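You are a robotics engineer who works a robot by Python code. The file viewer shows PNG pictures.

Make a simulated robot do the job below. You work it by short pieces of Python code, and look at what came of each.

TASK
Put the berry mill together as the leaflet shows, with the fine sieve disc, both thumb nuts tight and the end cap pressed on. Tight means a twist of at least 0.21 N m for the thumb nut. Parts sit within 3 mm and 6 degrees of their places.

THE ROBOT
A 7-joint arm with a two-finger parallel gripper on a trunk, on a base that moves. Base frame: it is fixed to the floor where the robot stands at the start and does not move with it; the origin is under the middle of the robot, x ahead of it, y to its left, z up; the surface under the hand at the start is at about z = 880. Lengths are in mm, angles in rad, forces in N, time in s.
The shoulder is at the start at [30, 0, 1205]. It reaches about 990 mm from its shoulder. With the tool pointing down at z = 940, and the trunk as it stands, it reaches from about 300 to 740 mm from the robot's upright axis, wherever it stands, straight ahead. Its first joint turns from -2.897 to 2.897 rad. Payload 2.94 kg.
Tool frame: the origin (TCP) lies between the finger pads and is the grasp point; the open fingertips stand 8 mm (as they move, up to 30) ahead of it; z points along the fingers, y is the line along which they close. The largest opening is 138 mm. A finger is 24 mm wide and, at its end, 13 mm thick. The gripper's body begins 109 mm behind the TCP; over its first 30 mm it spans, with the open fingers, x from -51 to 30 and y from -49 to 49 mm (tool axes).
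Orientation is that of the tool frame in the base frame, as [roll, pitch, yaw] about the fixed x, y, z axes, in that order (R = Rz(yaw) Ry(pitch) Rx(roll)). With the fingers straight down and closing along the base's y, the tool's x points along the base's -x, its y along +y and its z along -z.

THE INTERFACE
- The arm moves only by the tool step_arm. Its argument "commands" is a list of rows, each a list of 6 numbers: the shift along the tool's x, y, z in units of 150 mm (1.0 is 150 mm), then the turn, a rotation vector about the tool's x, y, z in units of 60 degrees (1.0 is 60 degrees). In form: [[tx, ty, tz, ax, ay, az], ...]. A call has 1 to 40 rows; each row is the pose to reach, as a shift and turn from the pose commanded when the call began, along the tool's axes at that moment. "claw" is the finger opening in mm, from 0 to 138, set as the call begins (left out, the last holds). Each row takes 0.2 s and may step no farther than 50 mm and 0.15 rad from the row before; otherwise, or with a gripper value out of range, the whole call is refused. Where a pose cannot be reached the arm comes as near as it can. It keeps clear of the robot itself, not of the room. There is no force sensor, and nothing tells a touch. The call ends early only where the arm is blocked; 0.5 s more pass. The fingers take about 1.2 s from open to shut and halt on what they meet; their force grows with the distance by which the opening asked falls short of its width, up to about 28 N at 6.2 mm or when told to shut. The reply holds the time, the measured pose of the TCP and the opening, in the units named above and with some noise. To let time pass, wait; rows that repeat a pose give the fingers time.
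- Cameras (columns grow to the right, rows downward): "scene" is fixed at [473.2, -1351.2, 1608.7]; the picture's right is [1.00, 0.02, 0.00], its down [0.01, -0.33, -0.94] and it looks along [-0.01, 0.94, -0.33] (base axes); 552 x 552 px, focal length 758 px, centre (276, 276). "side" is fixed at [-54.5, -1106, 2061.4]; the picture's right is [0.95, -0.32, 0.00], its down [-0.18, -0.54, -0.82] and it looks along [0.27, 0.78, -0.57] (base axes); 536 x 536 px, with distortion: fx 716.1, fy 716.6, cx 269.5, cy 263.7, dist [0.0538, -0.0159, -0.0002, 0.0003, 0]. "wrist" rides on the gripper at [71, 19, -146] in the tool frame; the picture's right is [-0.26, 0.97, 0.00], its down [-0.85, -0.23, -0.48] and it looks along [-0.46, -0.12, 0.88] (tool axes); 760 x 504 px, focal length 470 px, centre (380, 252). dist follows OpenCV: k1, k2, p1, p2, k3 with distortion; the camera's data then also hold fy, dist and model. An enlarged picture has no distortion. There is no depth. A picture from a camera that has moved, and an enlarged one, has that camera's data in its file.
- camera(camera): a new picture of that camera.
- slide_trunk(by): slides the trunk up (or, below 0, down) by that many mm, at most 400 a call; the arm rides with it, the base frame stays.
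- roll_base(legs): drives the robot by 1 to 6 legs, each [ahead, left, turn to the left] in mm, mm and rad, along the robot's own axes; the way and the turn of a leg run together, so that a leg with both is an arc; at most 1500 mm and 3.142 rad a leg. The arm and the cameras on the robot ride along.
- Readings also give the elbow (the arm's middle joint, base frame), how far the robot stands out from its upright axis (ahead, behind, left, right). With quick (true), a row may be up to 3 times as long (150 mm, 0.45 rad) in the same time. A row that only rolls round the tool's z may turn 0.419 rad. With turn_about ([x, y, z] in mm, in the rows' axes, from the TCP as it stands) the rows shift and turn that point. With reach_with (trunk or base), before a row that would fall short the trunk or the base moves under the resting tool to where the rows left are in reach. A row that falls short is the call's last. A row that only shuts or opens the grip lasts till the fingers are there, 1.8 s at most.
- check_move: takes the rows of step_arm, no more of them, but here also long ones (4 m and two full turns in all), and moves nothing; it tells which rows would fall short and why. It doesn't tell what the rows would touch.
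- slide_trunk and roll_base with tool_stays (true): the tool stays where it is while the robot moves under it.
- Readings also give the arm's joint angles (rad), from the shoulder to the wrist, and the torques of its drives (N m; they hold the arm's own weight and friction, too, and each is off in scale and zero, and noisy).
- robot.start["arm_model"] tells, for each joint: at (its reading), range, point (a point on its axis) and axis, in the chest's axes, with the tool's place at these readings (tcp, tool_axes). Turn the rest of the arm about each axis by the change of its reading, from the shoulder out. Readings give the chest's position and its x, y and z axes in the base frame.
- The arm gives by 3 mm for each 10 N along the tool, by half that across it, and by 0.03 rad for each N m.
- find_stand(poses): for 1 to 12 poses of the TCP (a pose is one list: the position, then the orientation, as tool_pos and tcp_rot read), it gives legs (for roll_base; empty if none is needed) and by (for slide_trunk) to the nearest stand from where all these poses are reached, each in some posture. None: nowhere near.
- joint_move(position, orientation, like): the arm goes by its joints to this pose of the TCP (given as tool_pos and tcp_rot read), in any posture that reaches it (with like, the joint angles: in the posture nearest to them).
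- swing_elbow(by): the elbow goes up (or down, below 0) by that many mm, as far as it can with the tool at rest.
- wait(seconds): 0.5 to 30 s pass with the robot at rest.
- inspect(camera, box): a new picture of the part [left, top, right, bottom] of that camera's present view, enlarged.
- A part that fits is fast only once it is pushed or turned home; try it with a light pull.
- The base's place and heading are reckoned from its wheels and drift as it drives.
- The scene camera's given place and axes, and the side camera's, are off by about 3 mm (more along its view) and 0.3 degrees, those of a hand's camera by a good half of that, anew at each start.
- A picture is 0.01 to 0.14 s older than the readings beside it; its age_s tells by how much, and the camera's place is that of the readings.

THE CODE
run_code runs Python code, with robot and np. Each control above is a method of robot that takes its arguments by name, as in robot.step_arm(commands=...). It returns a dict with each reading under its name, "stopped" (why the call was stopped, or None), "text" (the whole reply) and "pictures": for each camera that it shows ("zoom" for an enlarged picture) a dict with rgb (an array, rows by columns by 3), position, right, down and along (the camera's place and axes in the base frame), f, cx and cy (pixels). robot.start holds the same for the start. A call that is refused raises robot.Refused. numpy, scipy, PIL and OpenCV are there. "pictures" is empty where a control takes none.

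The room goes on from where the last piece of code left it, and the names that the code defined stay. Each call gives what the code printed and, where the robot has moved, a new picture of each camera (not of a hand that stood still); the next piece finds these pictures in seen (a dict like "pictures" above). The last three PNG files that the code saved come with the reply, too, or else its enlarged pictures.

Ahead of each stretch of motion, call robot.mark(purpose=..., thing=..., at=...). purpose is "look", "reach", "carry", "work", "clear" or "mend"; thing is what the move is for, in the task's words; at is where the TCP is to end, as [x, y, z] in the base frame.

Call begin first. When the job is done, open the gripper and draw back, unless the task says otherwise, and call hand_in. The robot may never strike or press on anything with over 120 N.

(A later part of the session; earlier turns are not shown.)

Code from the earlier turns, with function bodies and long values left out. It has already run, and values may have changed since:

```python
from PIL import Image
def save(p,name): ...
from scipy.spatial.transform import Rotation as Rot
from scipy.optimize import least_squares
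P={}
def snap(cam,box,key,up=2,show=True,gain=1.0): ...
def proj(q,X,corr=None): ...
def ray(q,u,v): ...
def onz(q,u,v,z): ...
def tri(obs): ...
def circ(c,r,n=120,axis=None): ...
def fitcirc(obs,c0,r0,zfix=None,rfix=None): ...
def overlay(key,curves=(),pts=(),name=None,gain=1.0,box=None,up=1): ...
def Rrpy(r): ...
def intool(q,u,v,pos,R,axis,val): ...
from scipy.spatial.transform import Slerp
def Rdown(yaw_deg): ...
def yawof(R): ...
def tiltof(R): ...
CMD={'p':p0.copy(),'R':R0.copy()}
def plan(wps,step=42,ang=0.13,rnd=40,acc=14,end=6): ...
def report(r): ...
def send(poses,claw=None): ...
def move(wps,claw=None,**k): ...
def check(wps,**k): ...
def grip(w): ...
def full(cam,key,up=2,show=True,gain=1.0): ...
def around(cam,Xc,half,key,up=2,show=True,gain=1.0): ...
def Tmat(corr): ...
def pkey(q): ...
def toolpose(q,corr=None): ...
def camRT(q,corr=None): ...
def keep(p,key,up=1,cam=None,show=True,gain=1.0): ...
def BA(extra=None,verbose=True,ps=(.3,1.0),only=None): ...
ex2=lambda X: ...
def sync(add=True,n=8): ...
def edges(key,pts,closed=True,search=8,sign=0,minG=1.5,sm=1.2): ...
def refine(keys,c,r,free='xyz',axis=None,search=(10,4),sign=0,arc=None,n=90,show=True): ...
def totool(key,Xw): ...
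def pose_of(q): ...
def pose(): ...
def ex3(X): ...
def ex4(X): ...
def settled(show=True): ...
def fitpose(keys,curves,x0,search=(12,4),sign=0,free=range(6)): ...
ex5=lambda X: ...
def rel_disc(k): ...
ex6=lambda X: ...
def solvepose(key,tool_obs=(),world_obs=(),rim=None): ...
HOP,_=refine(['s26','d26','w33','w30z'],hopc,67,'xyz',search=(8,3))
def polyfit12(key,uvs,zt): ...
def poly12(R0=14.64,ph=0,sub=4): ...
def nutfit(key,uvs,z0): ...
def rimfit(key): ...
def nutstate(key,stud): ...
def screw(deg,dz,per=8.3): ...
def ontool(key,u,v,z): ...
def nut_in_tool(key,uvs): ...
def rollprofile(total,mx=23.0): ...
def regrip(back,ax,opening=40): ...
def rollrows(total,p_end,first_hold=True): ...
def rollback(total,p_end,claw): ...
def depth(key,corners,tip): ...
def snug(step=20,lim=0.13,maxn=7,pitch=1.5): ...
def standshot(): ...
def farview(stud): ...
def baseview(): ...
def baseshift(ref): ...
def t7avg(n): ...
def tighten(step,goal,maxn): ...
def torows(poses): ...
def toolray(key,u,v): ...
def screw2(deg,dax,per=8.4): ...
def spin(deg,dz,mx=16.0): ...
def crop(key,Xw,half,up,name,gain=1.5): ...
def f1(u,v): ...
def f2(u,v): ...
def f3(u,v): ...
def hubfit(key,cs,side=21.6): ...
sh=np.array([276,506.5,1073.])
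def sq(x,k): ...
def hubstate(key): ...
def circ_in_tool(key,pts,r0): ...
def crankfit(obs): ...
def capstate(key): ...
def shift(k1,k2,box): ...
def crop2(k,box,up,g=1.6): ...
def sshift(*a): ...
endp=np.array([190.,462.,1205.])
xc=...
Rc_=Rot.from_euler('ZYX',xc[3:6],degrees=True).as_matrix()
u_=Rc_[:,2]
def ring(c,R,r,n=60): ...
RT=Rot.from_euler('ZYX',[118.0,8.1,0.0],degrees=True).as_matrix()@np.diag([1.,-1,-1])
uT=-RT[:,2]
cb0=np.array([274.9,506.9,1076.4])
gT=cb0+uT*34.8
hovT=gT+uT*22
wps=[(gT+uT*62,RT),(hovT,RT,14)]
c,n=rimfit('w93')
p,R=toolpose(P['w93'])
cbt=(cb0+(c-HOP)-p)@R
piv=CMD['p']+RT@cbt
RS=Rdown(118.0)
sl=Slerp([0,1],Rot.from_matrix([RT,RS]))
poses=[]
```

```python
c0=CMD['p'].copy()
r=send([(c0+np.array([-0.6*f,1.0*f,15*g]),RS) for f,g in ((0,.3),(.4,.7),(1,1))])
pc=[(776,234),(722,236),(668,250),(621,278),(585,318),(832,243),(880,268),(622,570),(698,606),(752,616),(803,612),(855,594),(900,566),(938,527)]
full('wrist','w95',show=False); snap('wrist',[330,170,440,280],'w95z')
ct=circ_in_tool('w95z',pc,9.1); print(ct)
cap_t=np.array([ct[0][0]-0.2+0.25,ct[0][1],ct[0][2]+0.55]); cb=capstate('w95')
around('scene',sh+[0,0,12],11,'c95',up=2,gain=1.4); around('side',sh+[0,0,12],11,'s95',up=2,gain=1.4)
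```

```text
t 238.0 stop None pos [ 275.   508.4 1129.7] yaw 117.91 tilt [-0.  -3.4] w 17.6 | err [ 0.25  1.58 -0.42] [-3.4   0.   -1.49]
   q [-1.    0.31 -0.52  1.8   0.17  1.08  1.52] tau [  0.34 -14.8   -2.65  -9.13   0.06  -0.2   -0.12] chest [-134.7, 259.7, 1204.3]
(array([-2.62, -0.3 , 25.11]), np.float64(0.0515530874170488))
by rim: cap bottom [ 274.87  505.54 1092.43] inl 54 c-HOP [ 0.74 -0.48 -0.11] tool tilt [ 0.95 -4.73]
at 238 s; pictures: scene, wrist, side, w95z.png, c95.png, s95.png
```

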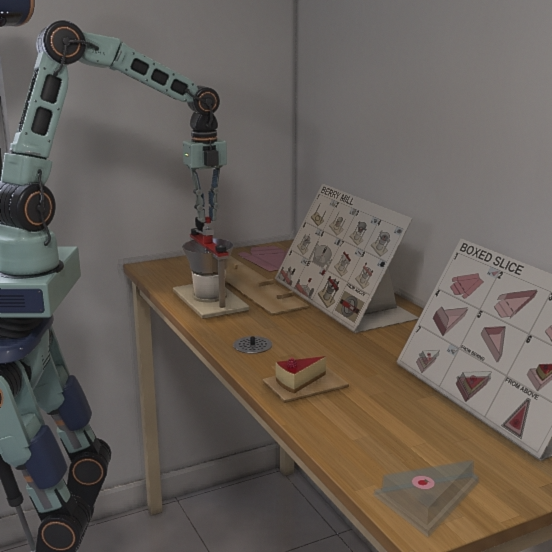

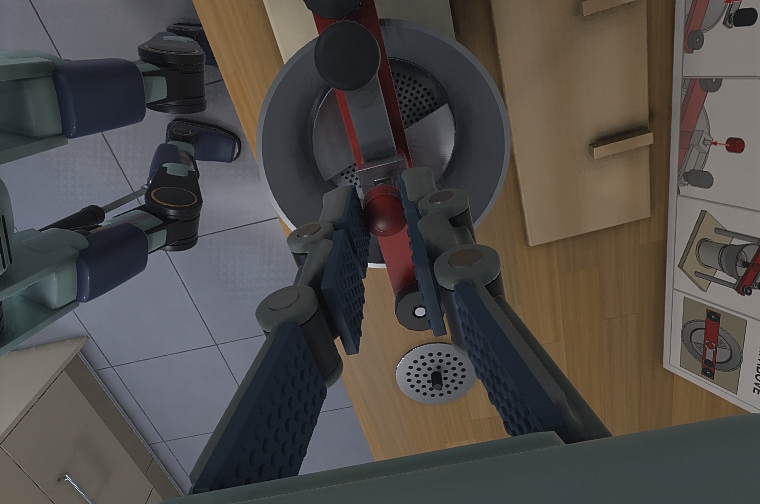

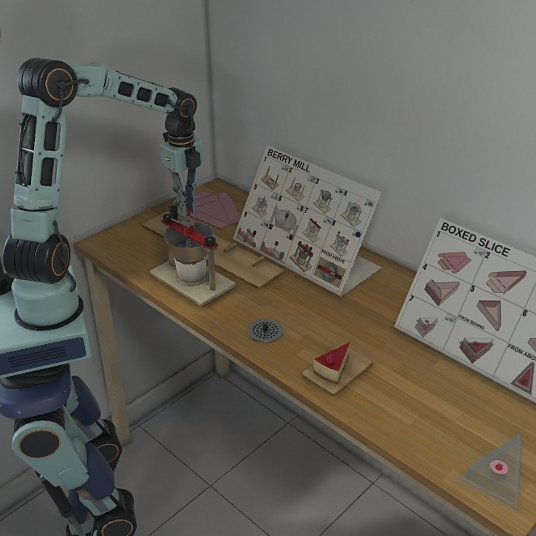

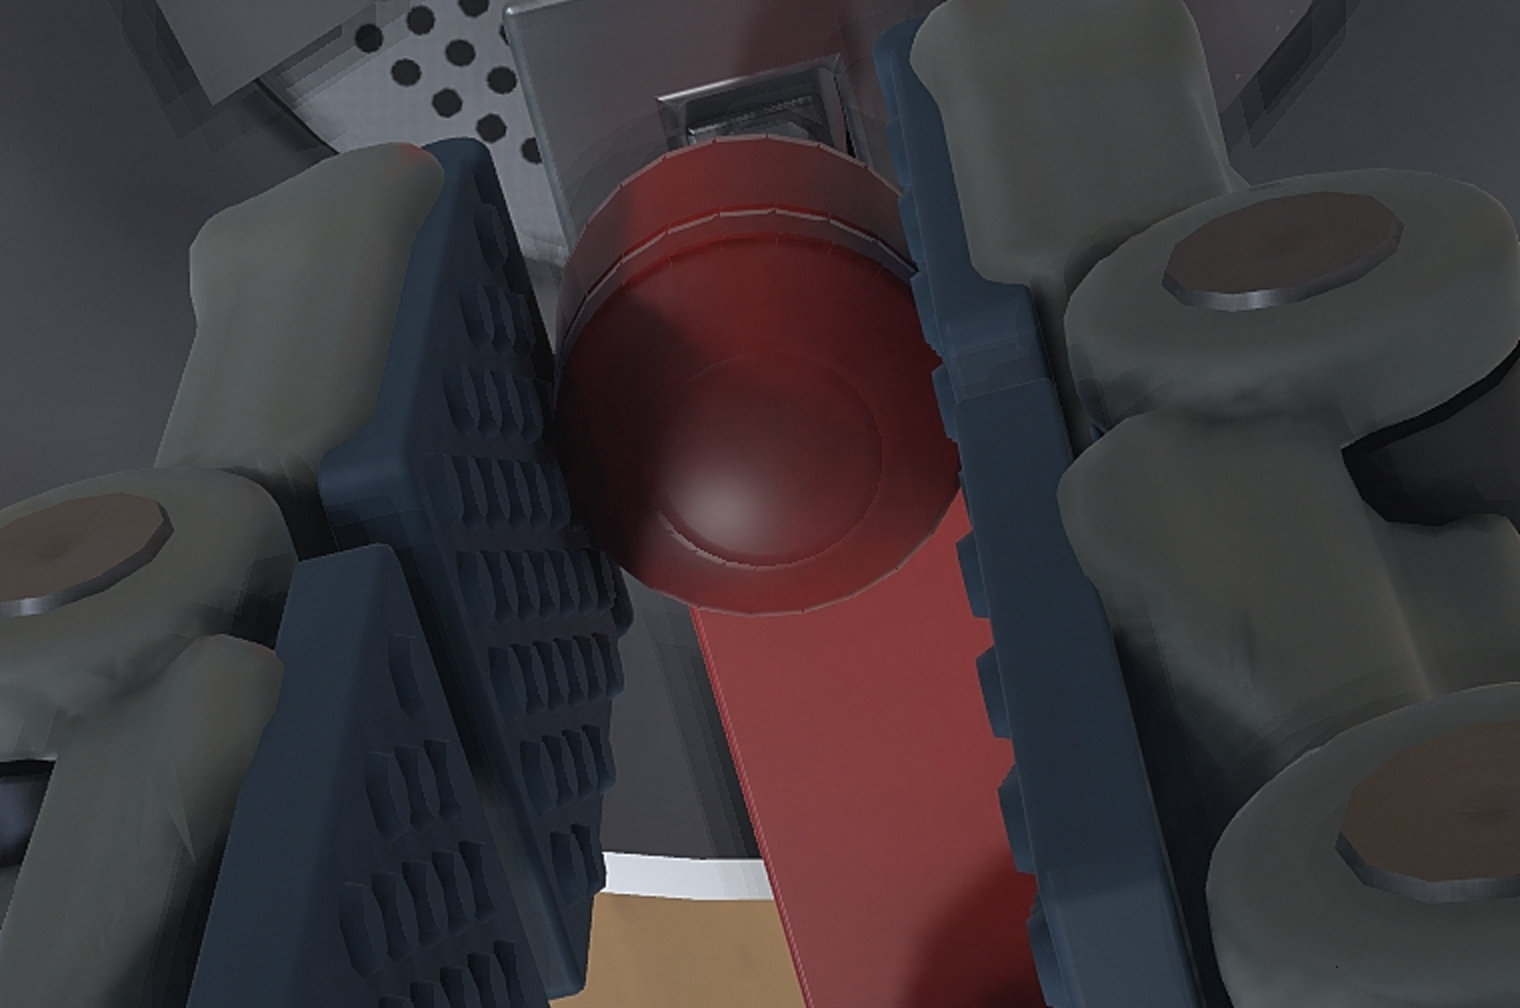

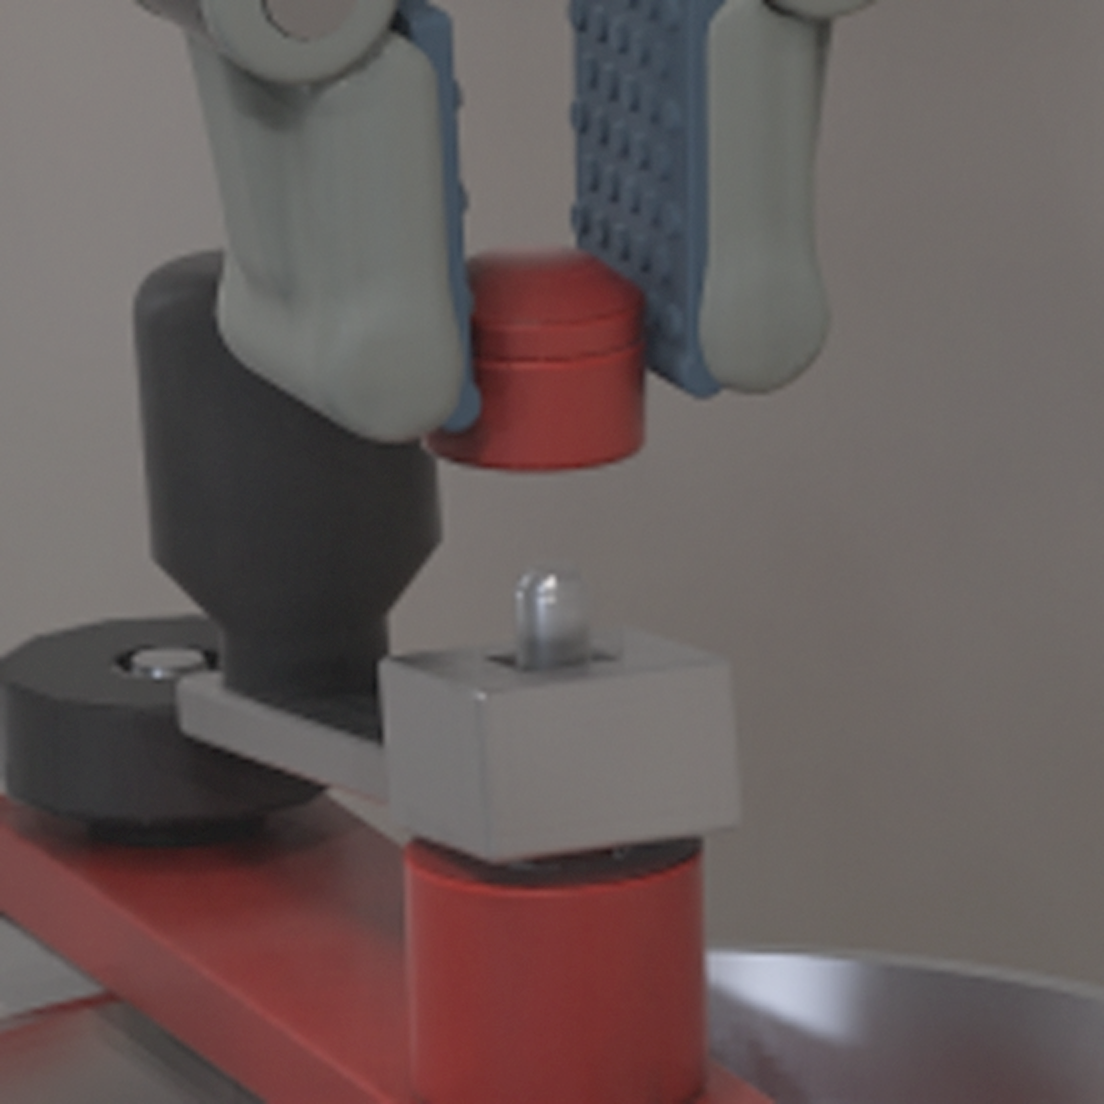

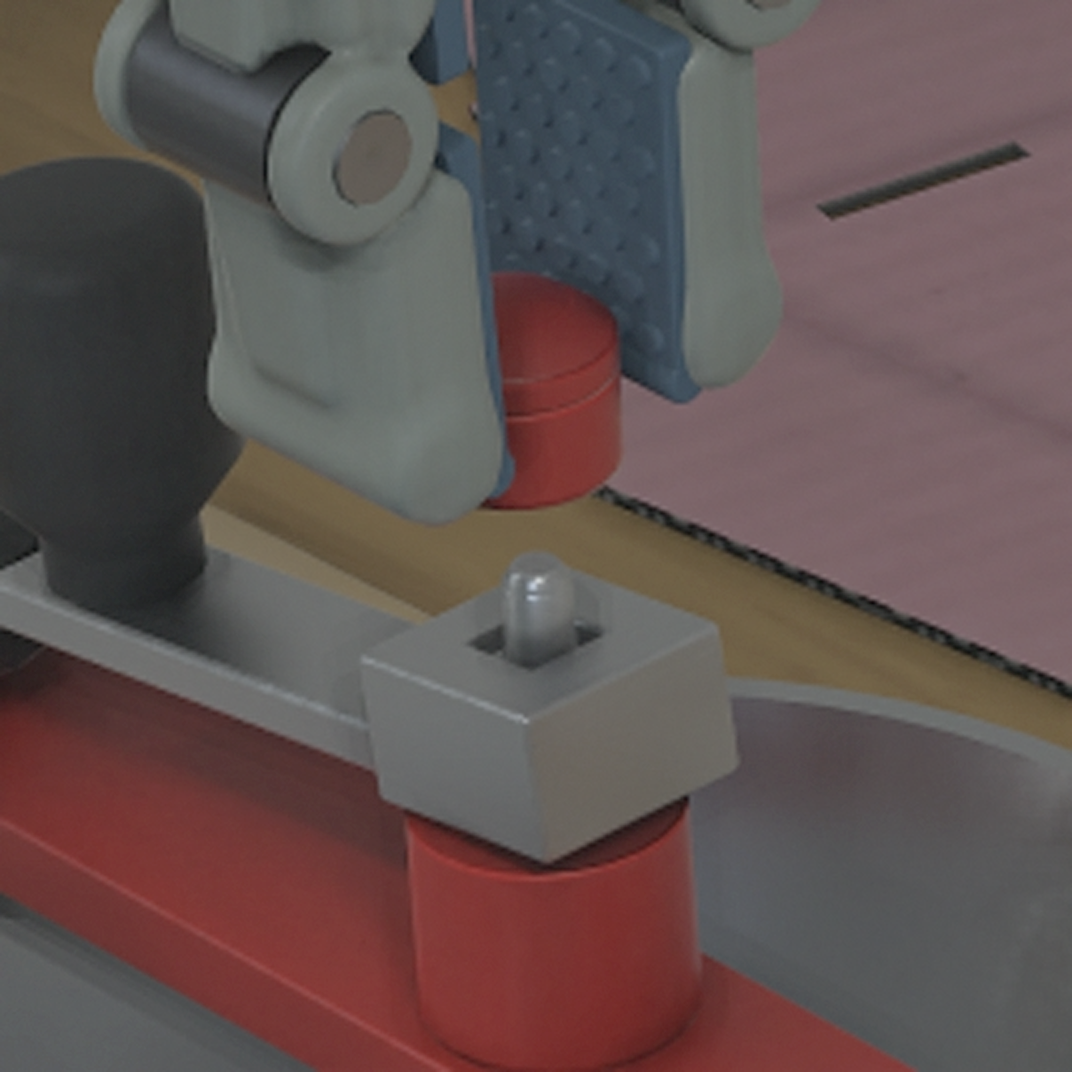

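```python
tip=tri([('c95',551,566),('s95',534,561)]); cbf=tri([('c95',535,440),('s95',516,454)]); print('tip',tip,'cap',cbf)
for z in (24.0,24.5,25.0):
    q=np.array([ontool('w95z',u,v,z) for u,v in pc]); s=least_squares(lambda x:np.hypot(*(q[:,:2]-x[:2]).T)-x[2],[0,0,9]).x
    cap_t=np.array([s[0]+0.2,s[1],z]); print(z,s); capstate('w95')
c,n=rimfit('w95'); print('square edge mid by hand',onz('w95z',750,113,1074.3+(c-HOP)[2])+(HOP-c)-3.4*RS[:,0])
```

```text
tip [ 275.51  506.3  1083.78] cap [ 274.62  506.39 1094.21]
24.0 [-2.13 -0.18  9.04]
by rim: cap bottom [ 274.68  506.16 1094.08] inl 54 c-HOP [ 0.74 -0.48 -0.11] tool tilt [ 0.95 -4.73]
24.5 [-2.35 -0.24  9.07]
by rim: cap bottom [ 274.73  505.94 1093.58] inl 54 c-HOP [ 0.74 -0.48 -0.11] tool tilt [ 0.95 -4.73]
25.0 [-2.57 -0.29  9.09]
by rim: cap bottom [ 274.79  505.72 1093.08] inl 54 c-HOP [ 0.74 -0.48 -0.11] tool tilt [ 0.95 -4.73]
square edge mid by hand [ 275.56  505.82 1074.3 ]
at 238 s; pictures: none, as the robot has not moved
```

```python
cap_t=np.array([-1.93,-0.18,24.0])
c0=CMD['p']+np.array([0.5,0,0]); Z0=c0[2]
r=send([(c0+[0,0,-dz],RS) for dz in (3,7.5,12,15.5,17.8)])
full('wrist','w96',show=False); cb=capstate('w96'); print('free would be',1094.15-17.8)
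around('scene',sh+[0,0,5],11,'c96',up=2,gain=1.4)
```

```text
t 239.3 stop None pos [ 274.9  508.4 1113.1] yaw 117.91 tilt [-0.  -3.4] w 17.6 | err [-0.35  1.58  0.78] [-3.4   0.   -1.49]
   q [-1.    0.33 -0.51  1.82  0.18  1.03  1.51] tau [ -0.59 -14.89  -1.88  -8.33   0.03  -0.16   0.03] chest [-134.6, 259.7, 1204.4]
by rim: cap bottom [ 274.87  505.98 1083.33] inl 14 c-HOP [ 1.02 -1.11 -4.3 ] tool tilt [ 0.17 -4.29]
free would be 1076.3500000000001
at 239 s; pictures: scene, wrist, side, c96.png
```

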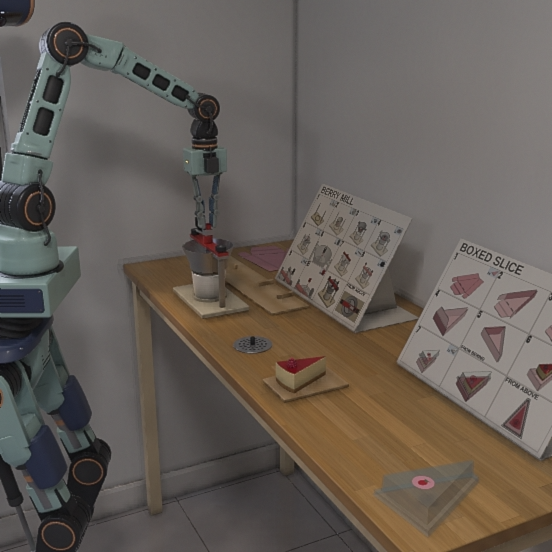

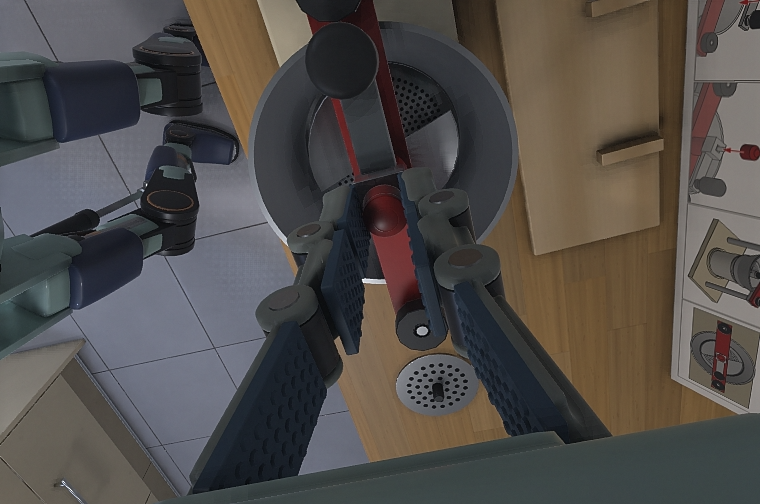

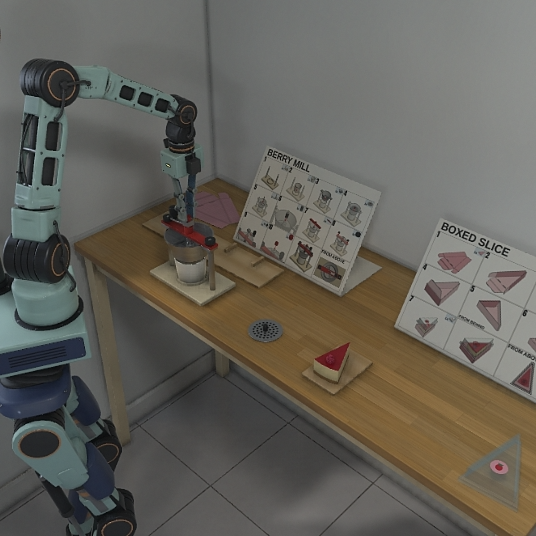

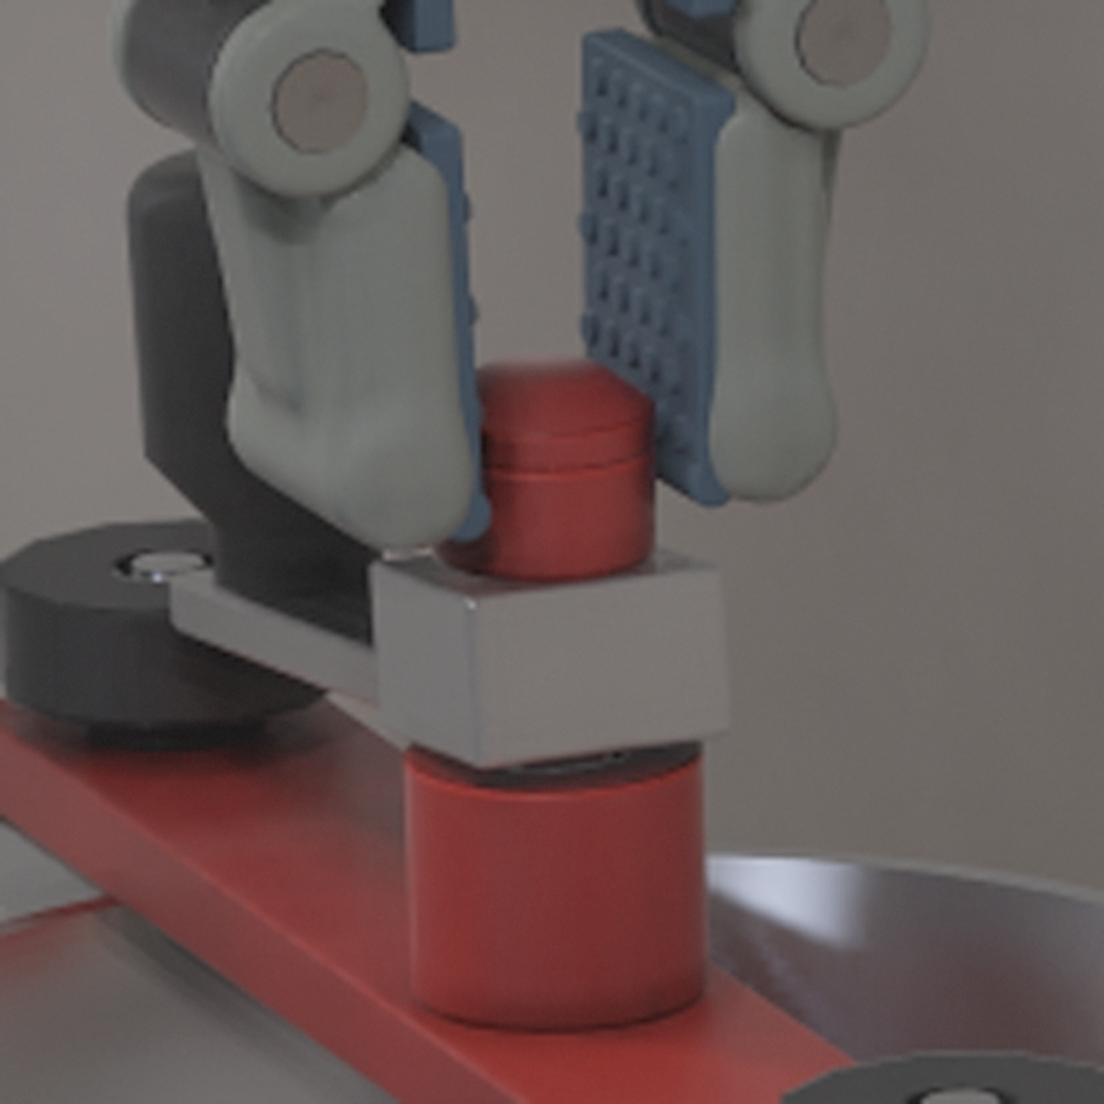

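```python
def capz(key):
    around('scene',sh+[0,0,5],11,key,up=2,gain=1.4,show=False)
    g=P[key]['rgb'][400:520,555:585].astype(float).mean((1,2)); g=np.convolve(g,np.ones(5)/5,'same'); d=np.diff(g); i=15+np.argmax(d[15:-8])
    return 400+i
print('seam rows: home',[ (k,400+15+np.argmax(np.diff(np.convolve(P[k]['rgb'][400:520,555:585].astype(float).mean((1,2)),np.ones(5)/5,'same'))[15:-8])) for k in ('c76','c77','c78','c80','c96')])
c0=CMD['p'].copy()
r=send([(c0+[0,0,-1.8],RS)]); print('   seam',capz('c97'))
r=send([(c0+[0,0,-dz],RS) for dz in (4.5,7.5,10.5,13)]); print('   seam',capz('c98'))
snap('wrist',[330,170,440,280],'w98z')
Image.fromarray((255*(np.hstack([P[k]['rgb'][300:900,150:910] for k in ('c97','c98')])/255.)**(1/1.4)).astype(np.uint8)).save('cmp.png')
```

```text
seam rows: home [('c76', np.int64(495)), ('c77', np.int64(495)), ('c78', np.int64(484)), ('c80', np.int64(500)), ('c96', np.int64(472))]
t 240.0 stop None pos [ 275.1  507.9 1110.4] yaw 117.91 tilt [ 0.93 -5.16] w 17.6 | err [-0.15  1.08 -0.12] [-5.16 -0.94 -1.49]
   q [-1.    0.33 -0.51  1.83  0.18  1.03  1.51] tau [ -0.09 -14.17  -2.23  -8.82   0.17  -0.27  -0.1 ] chest [-134.7, 259.7, 1204.3]
   seam 495
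t 241.1 stop None pos [ 275.1  506.8 1108.5] yaw 117.80 tilt [ 9.93 -0.42] w 17.6 | err [-0.15 -0.02  9.18] [-0.4  -9.93 -3.47]
   q [-0.99  0.34 -0.51  1.83  0.18  1.02  1.5 ] tau [ 0.48 -3.33  0.14 -0.25  0.18 -0.38 -0.07] chest [-137.2, 257.4, 1204.4]
   seam 501
at 241 s; pictures: scene, wrist, side, w98z.png, cmp.png
```

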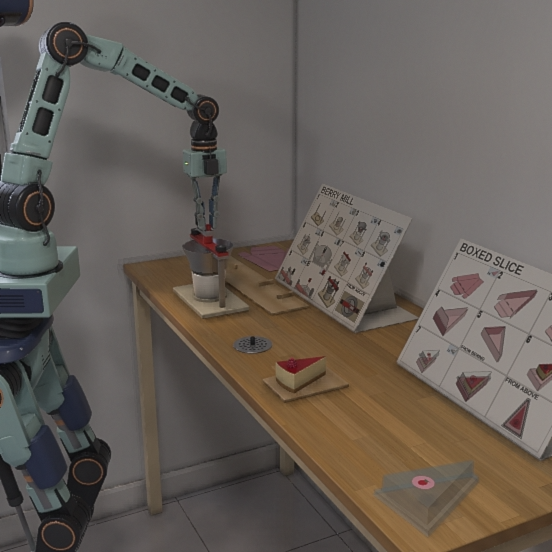

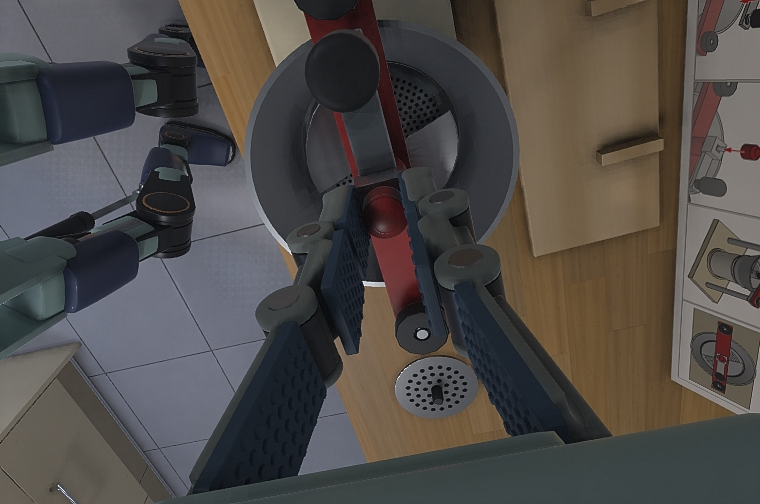

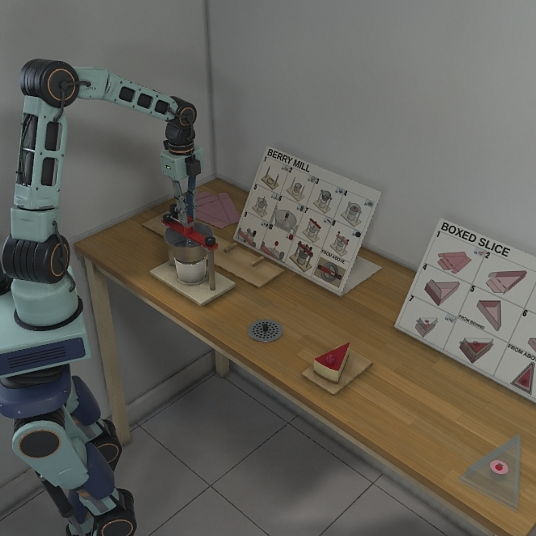

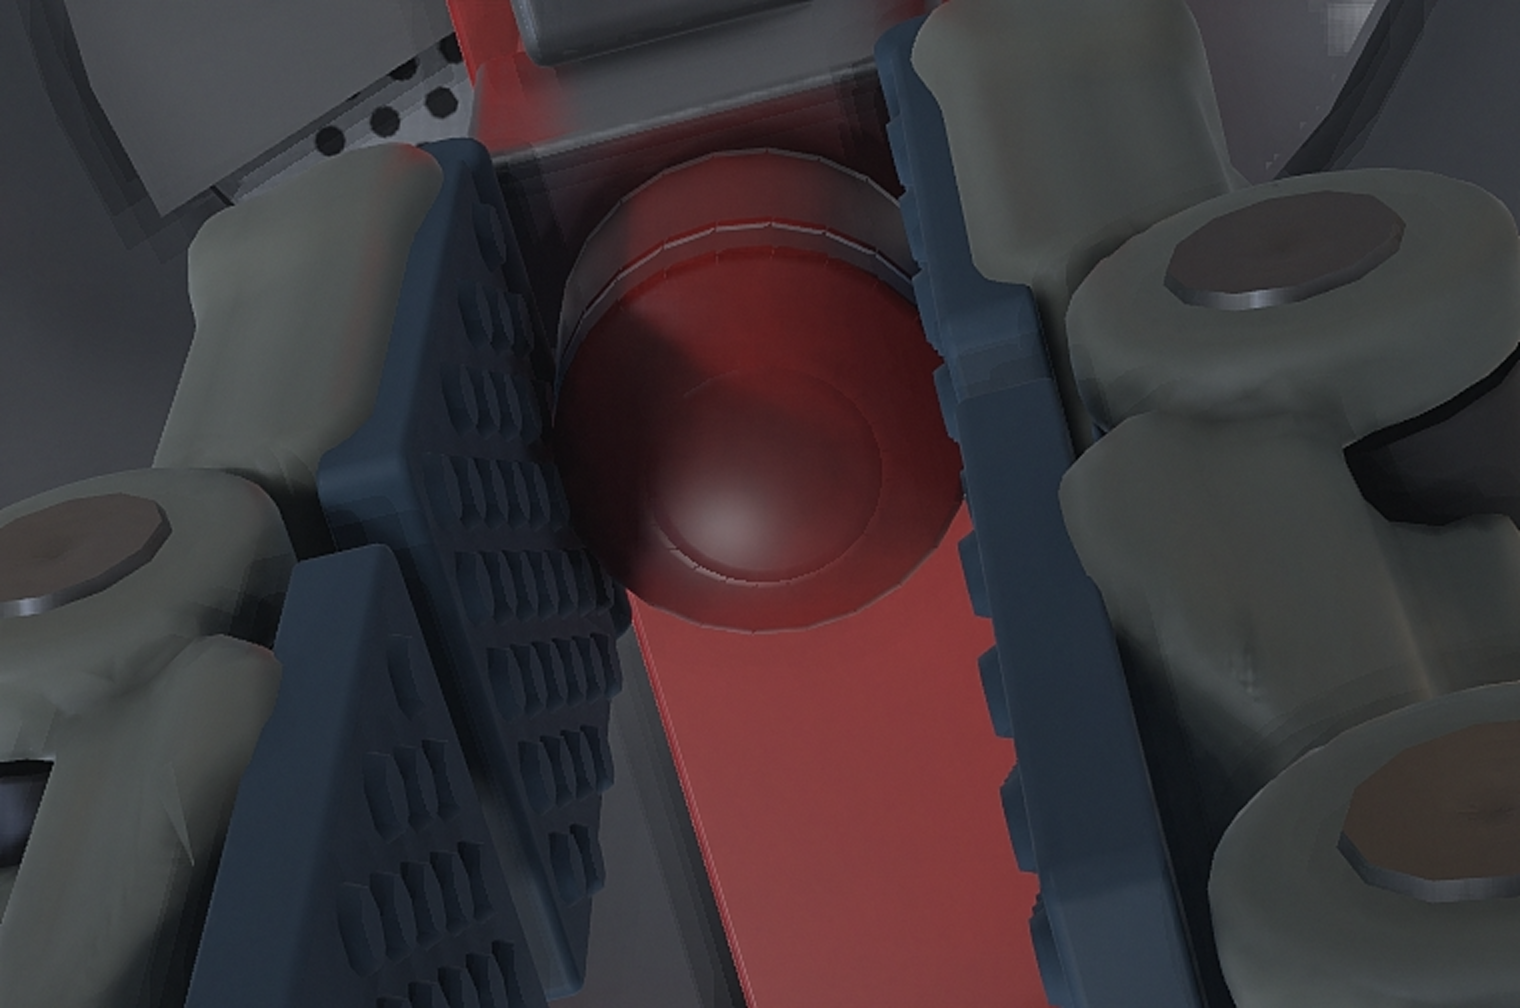

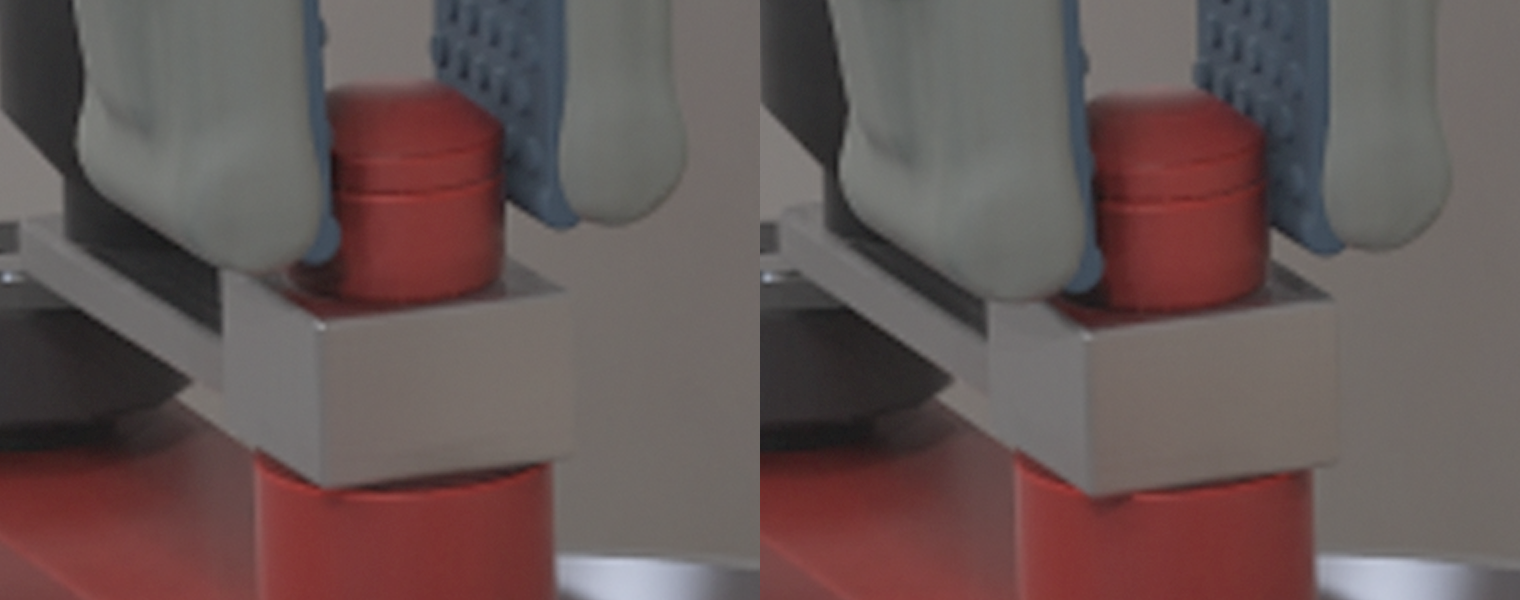

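```python
r=send([(c0+[0,0,-dz],RS) for dz in (8,4.2)]); print('   seam',capz('c99'))
grip(34); print('   seam',capz('c100'))
Image.fromarray((255*(np.hstack([P[k]['rgb'][300:900,150:910] for k in ('c99','c100')])/255.)**(1/1.4)).astype(np.uint8)).save('cmp.png')
```

```text
t 241.9 stop None pos [ 275.1  506.9 1108.9] yaw 117.91 tilt [ 3.7  -1.44] w 17.6 | err [-0.15  0.08  0.78] [-1.43 -3.7  -1.48]
   q [-0.99  0.33 -0.51  1.83  0.18  1.02  1.51] tau [ -0.36 -12.92  -2.    -7.65   0.04  -0.03   0.06] chest [-134.6, 259.3, 1202.8]
   seam 495
t 242.5 stop None pos [ 274.5  507.3 1108.9] yaw 117.91 tilt [ 3.7  -1.44] w 33.9 | err [-0.75  0.48  0.78] [-1.43 -3.7  -1.48]
   q [-0.99  0.33 -0.51  1.83  0.18  1.02  1.5 ] tau [  0.66 -14.83  -2.56  -9.62   0.    -0.01  -0.05] chest [-134.4, 259.5, 1203.0]
   seam 494
at 242 s; pictures: scene, wrist, side, cmp.png
```

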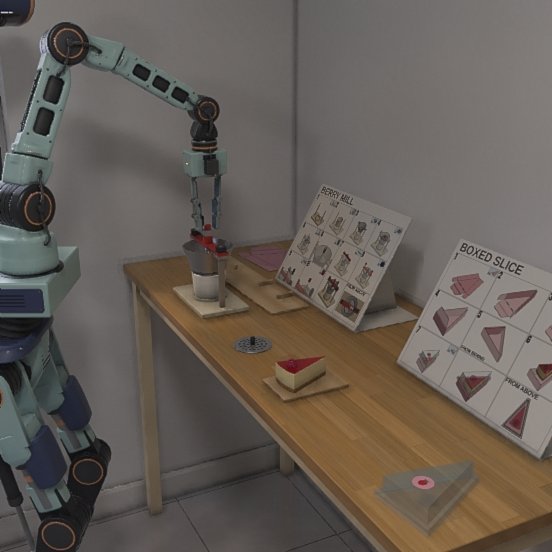

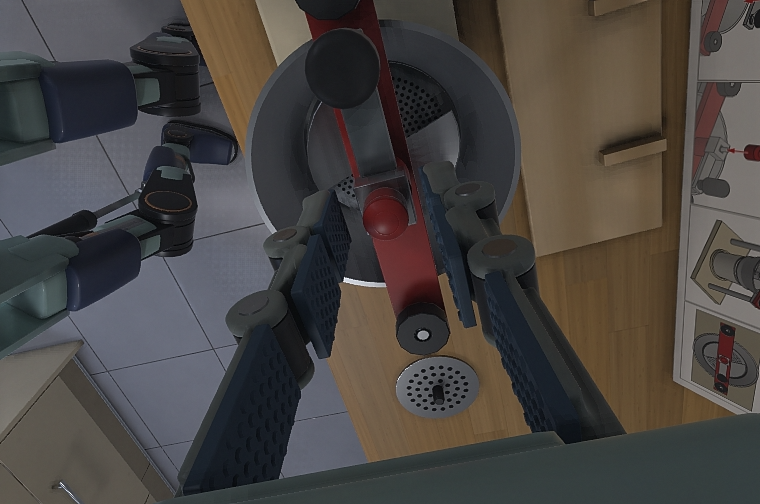

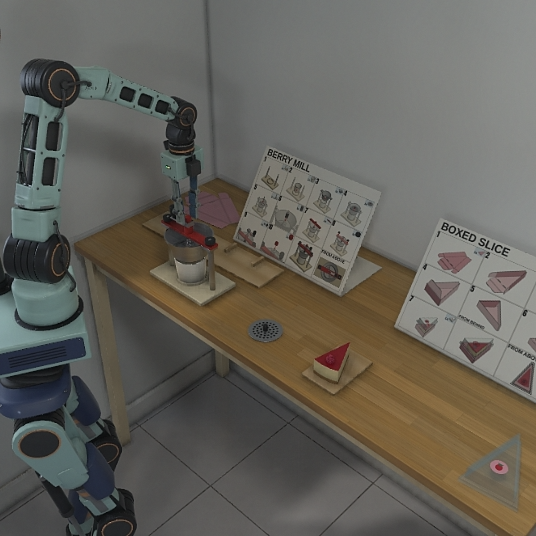

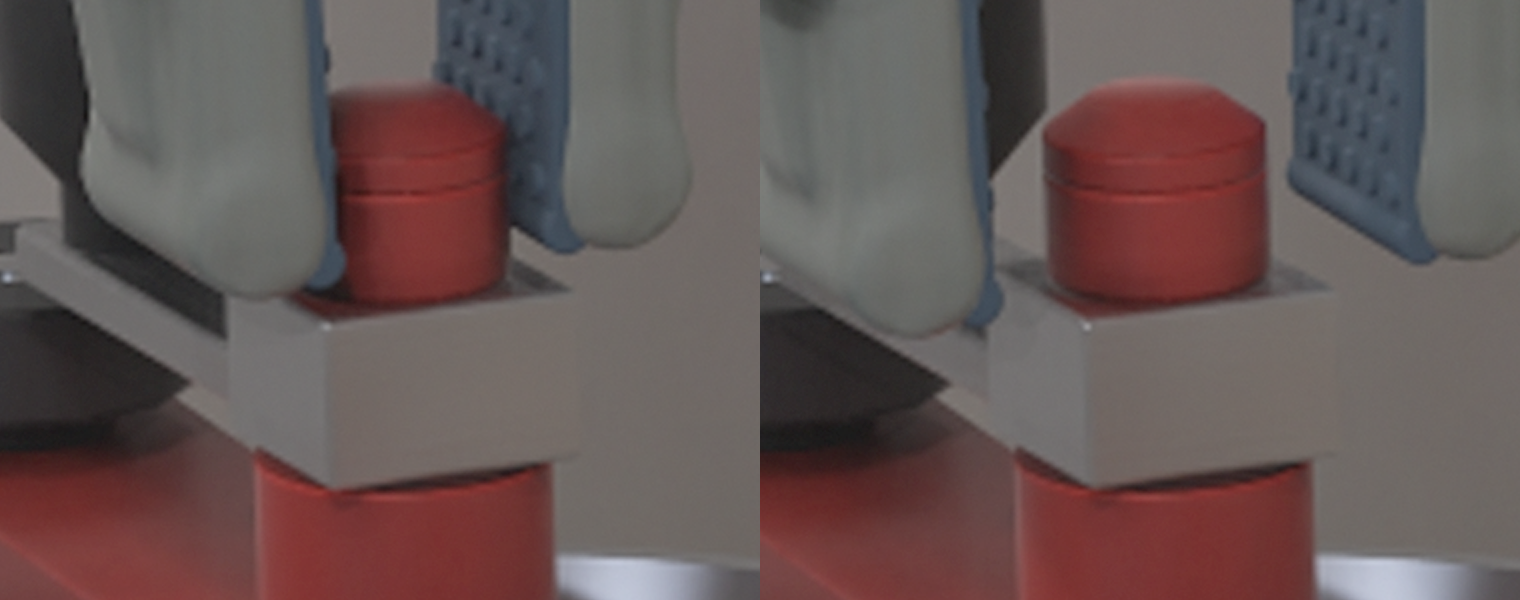

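```python
robot.wait(seconds=6); print('seam',capz('c101'))
print('cap',sshift('c100','c101',[425,370,670,520]),'hub',sshift('c100','c101',[440,610,740,760]))
around('side',sh+[0,0,5],11,'s101',up=2,gain=1.4); overlay('c101',gain=1.4,name='c101')
```

```text
seam 494
cap [-0.  0.] hub [ 0. -0.]
at 248 s; pictures: scene, wrist, side, s101.png, c101.png
```

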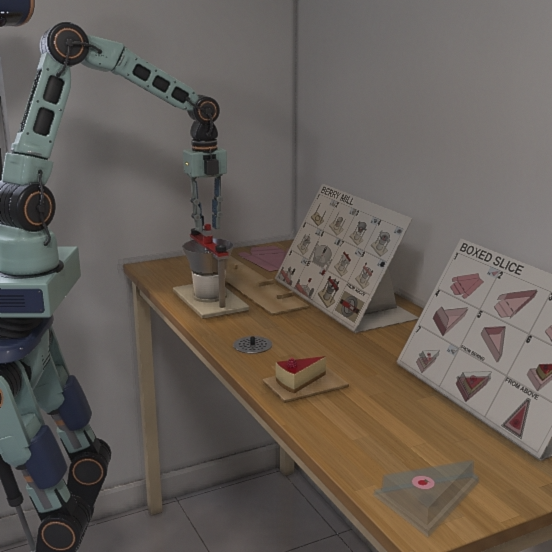

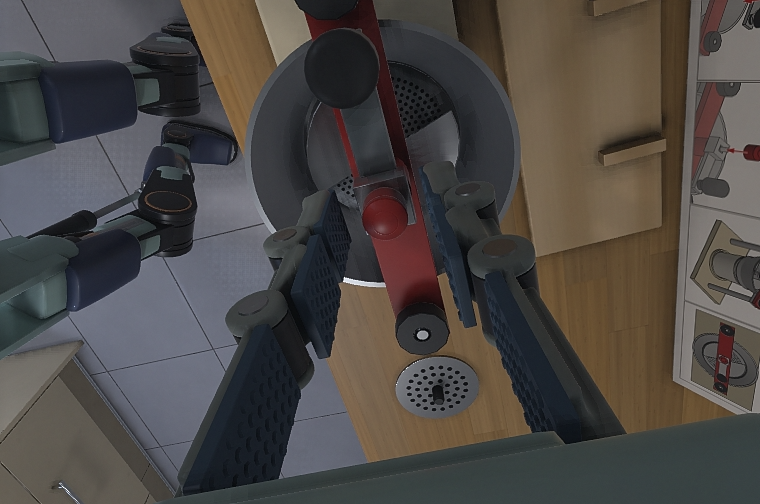

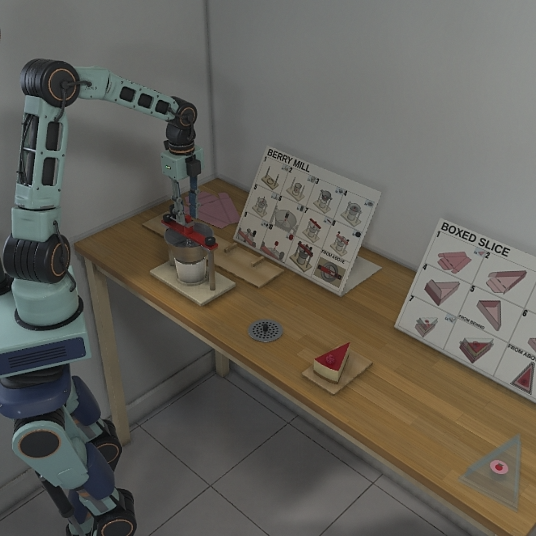

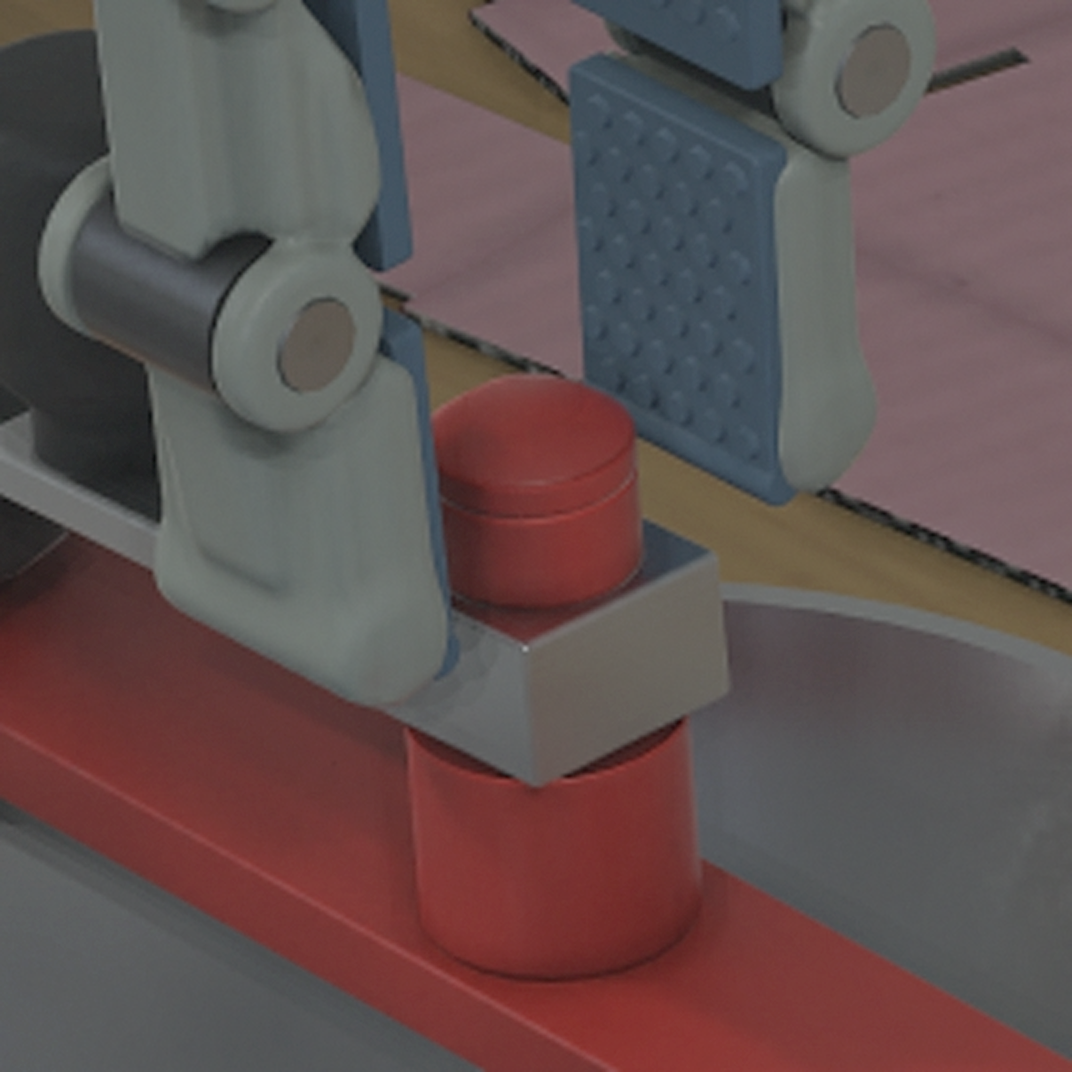

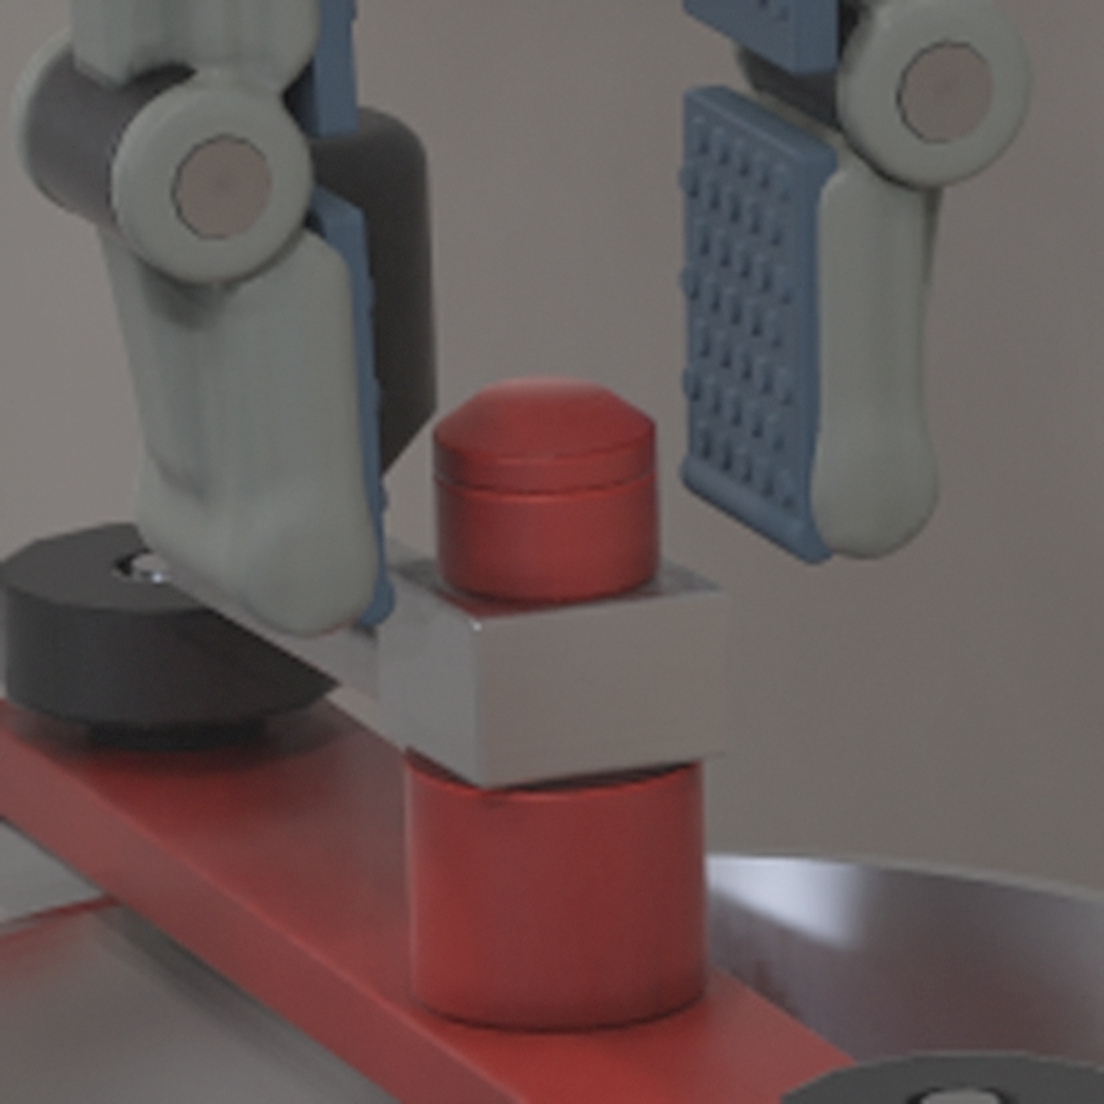

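```python
p0=CMD['p'].copy()
poses=plan([((p0[0],p0[1],1185),RS),(endp,RS)],rnd=35,step=32,end=6)
robot.mark(purpose='clear',thing='end cap',at=[float(v) for v in endp])
send(poses,50)
around('scene',sh,9,'c110',up=2,gain=1.5); around('side',sh+[-10,18,0],22,'s110',up=2,gain=1.5)
around('side',np.array([275,506,990.]),66,'s111',up=2,gain=1.4)
```

```text
t 250.3 stop None pos [ 189.4  459.9 1202.4] yaw 117.91 tilt [ 6.4  -2.27] w 49.9 | err [-0.6 -2.1 -2.6] [-2.26 -6.4  -1.48]
   q [-1.09 -0.06 -0.47  1.98 -0.04  1.21  1.72] tau [  0.09  -7.75  -0.31 -10.38   0.09  -0.04  -0.08] chest [-134.3, 259.6, 1203.0]
at 250 s; pictures: scene, wrist, side, c110.png, s110.png, s111.png
```

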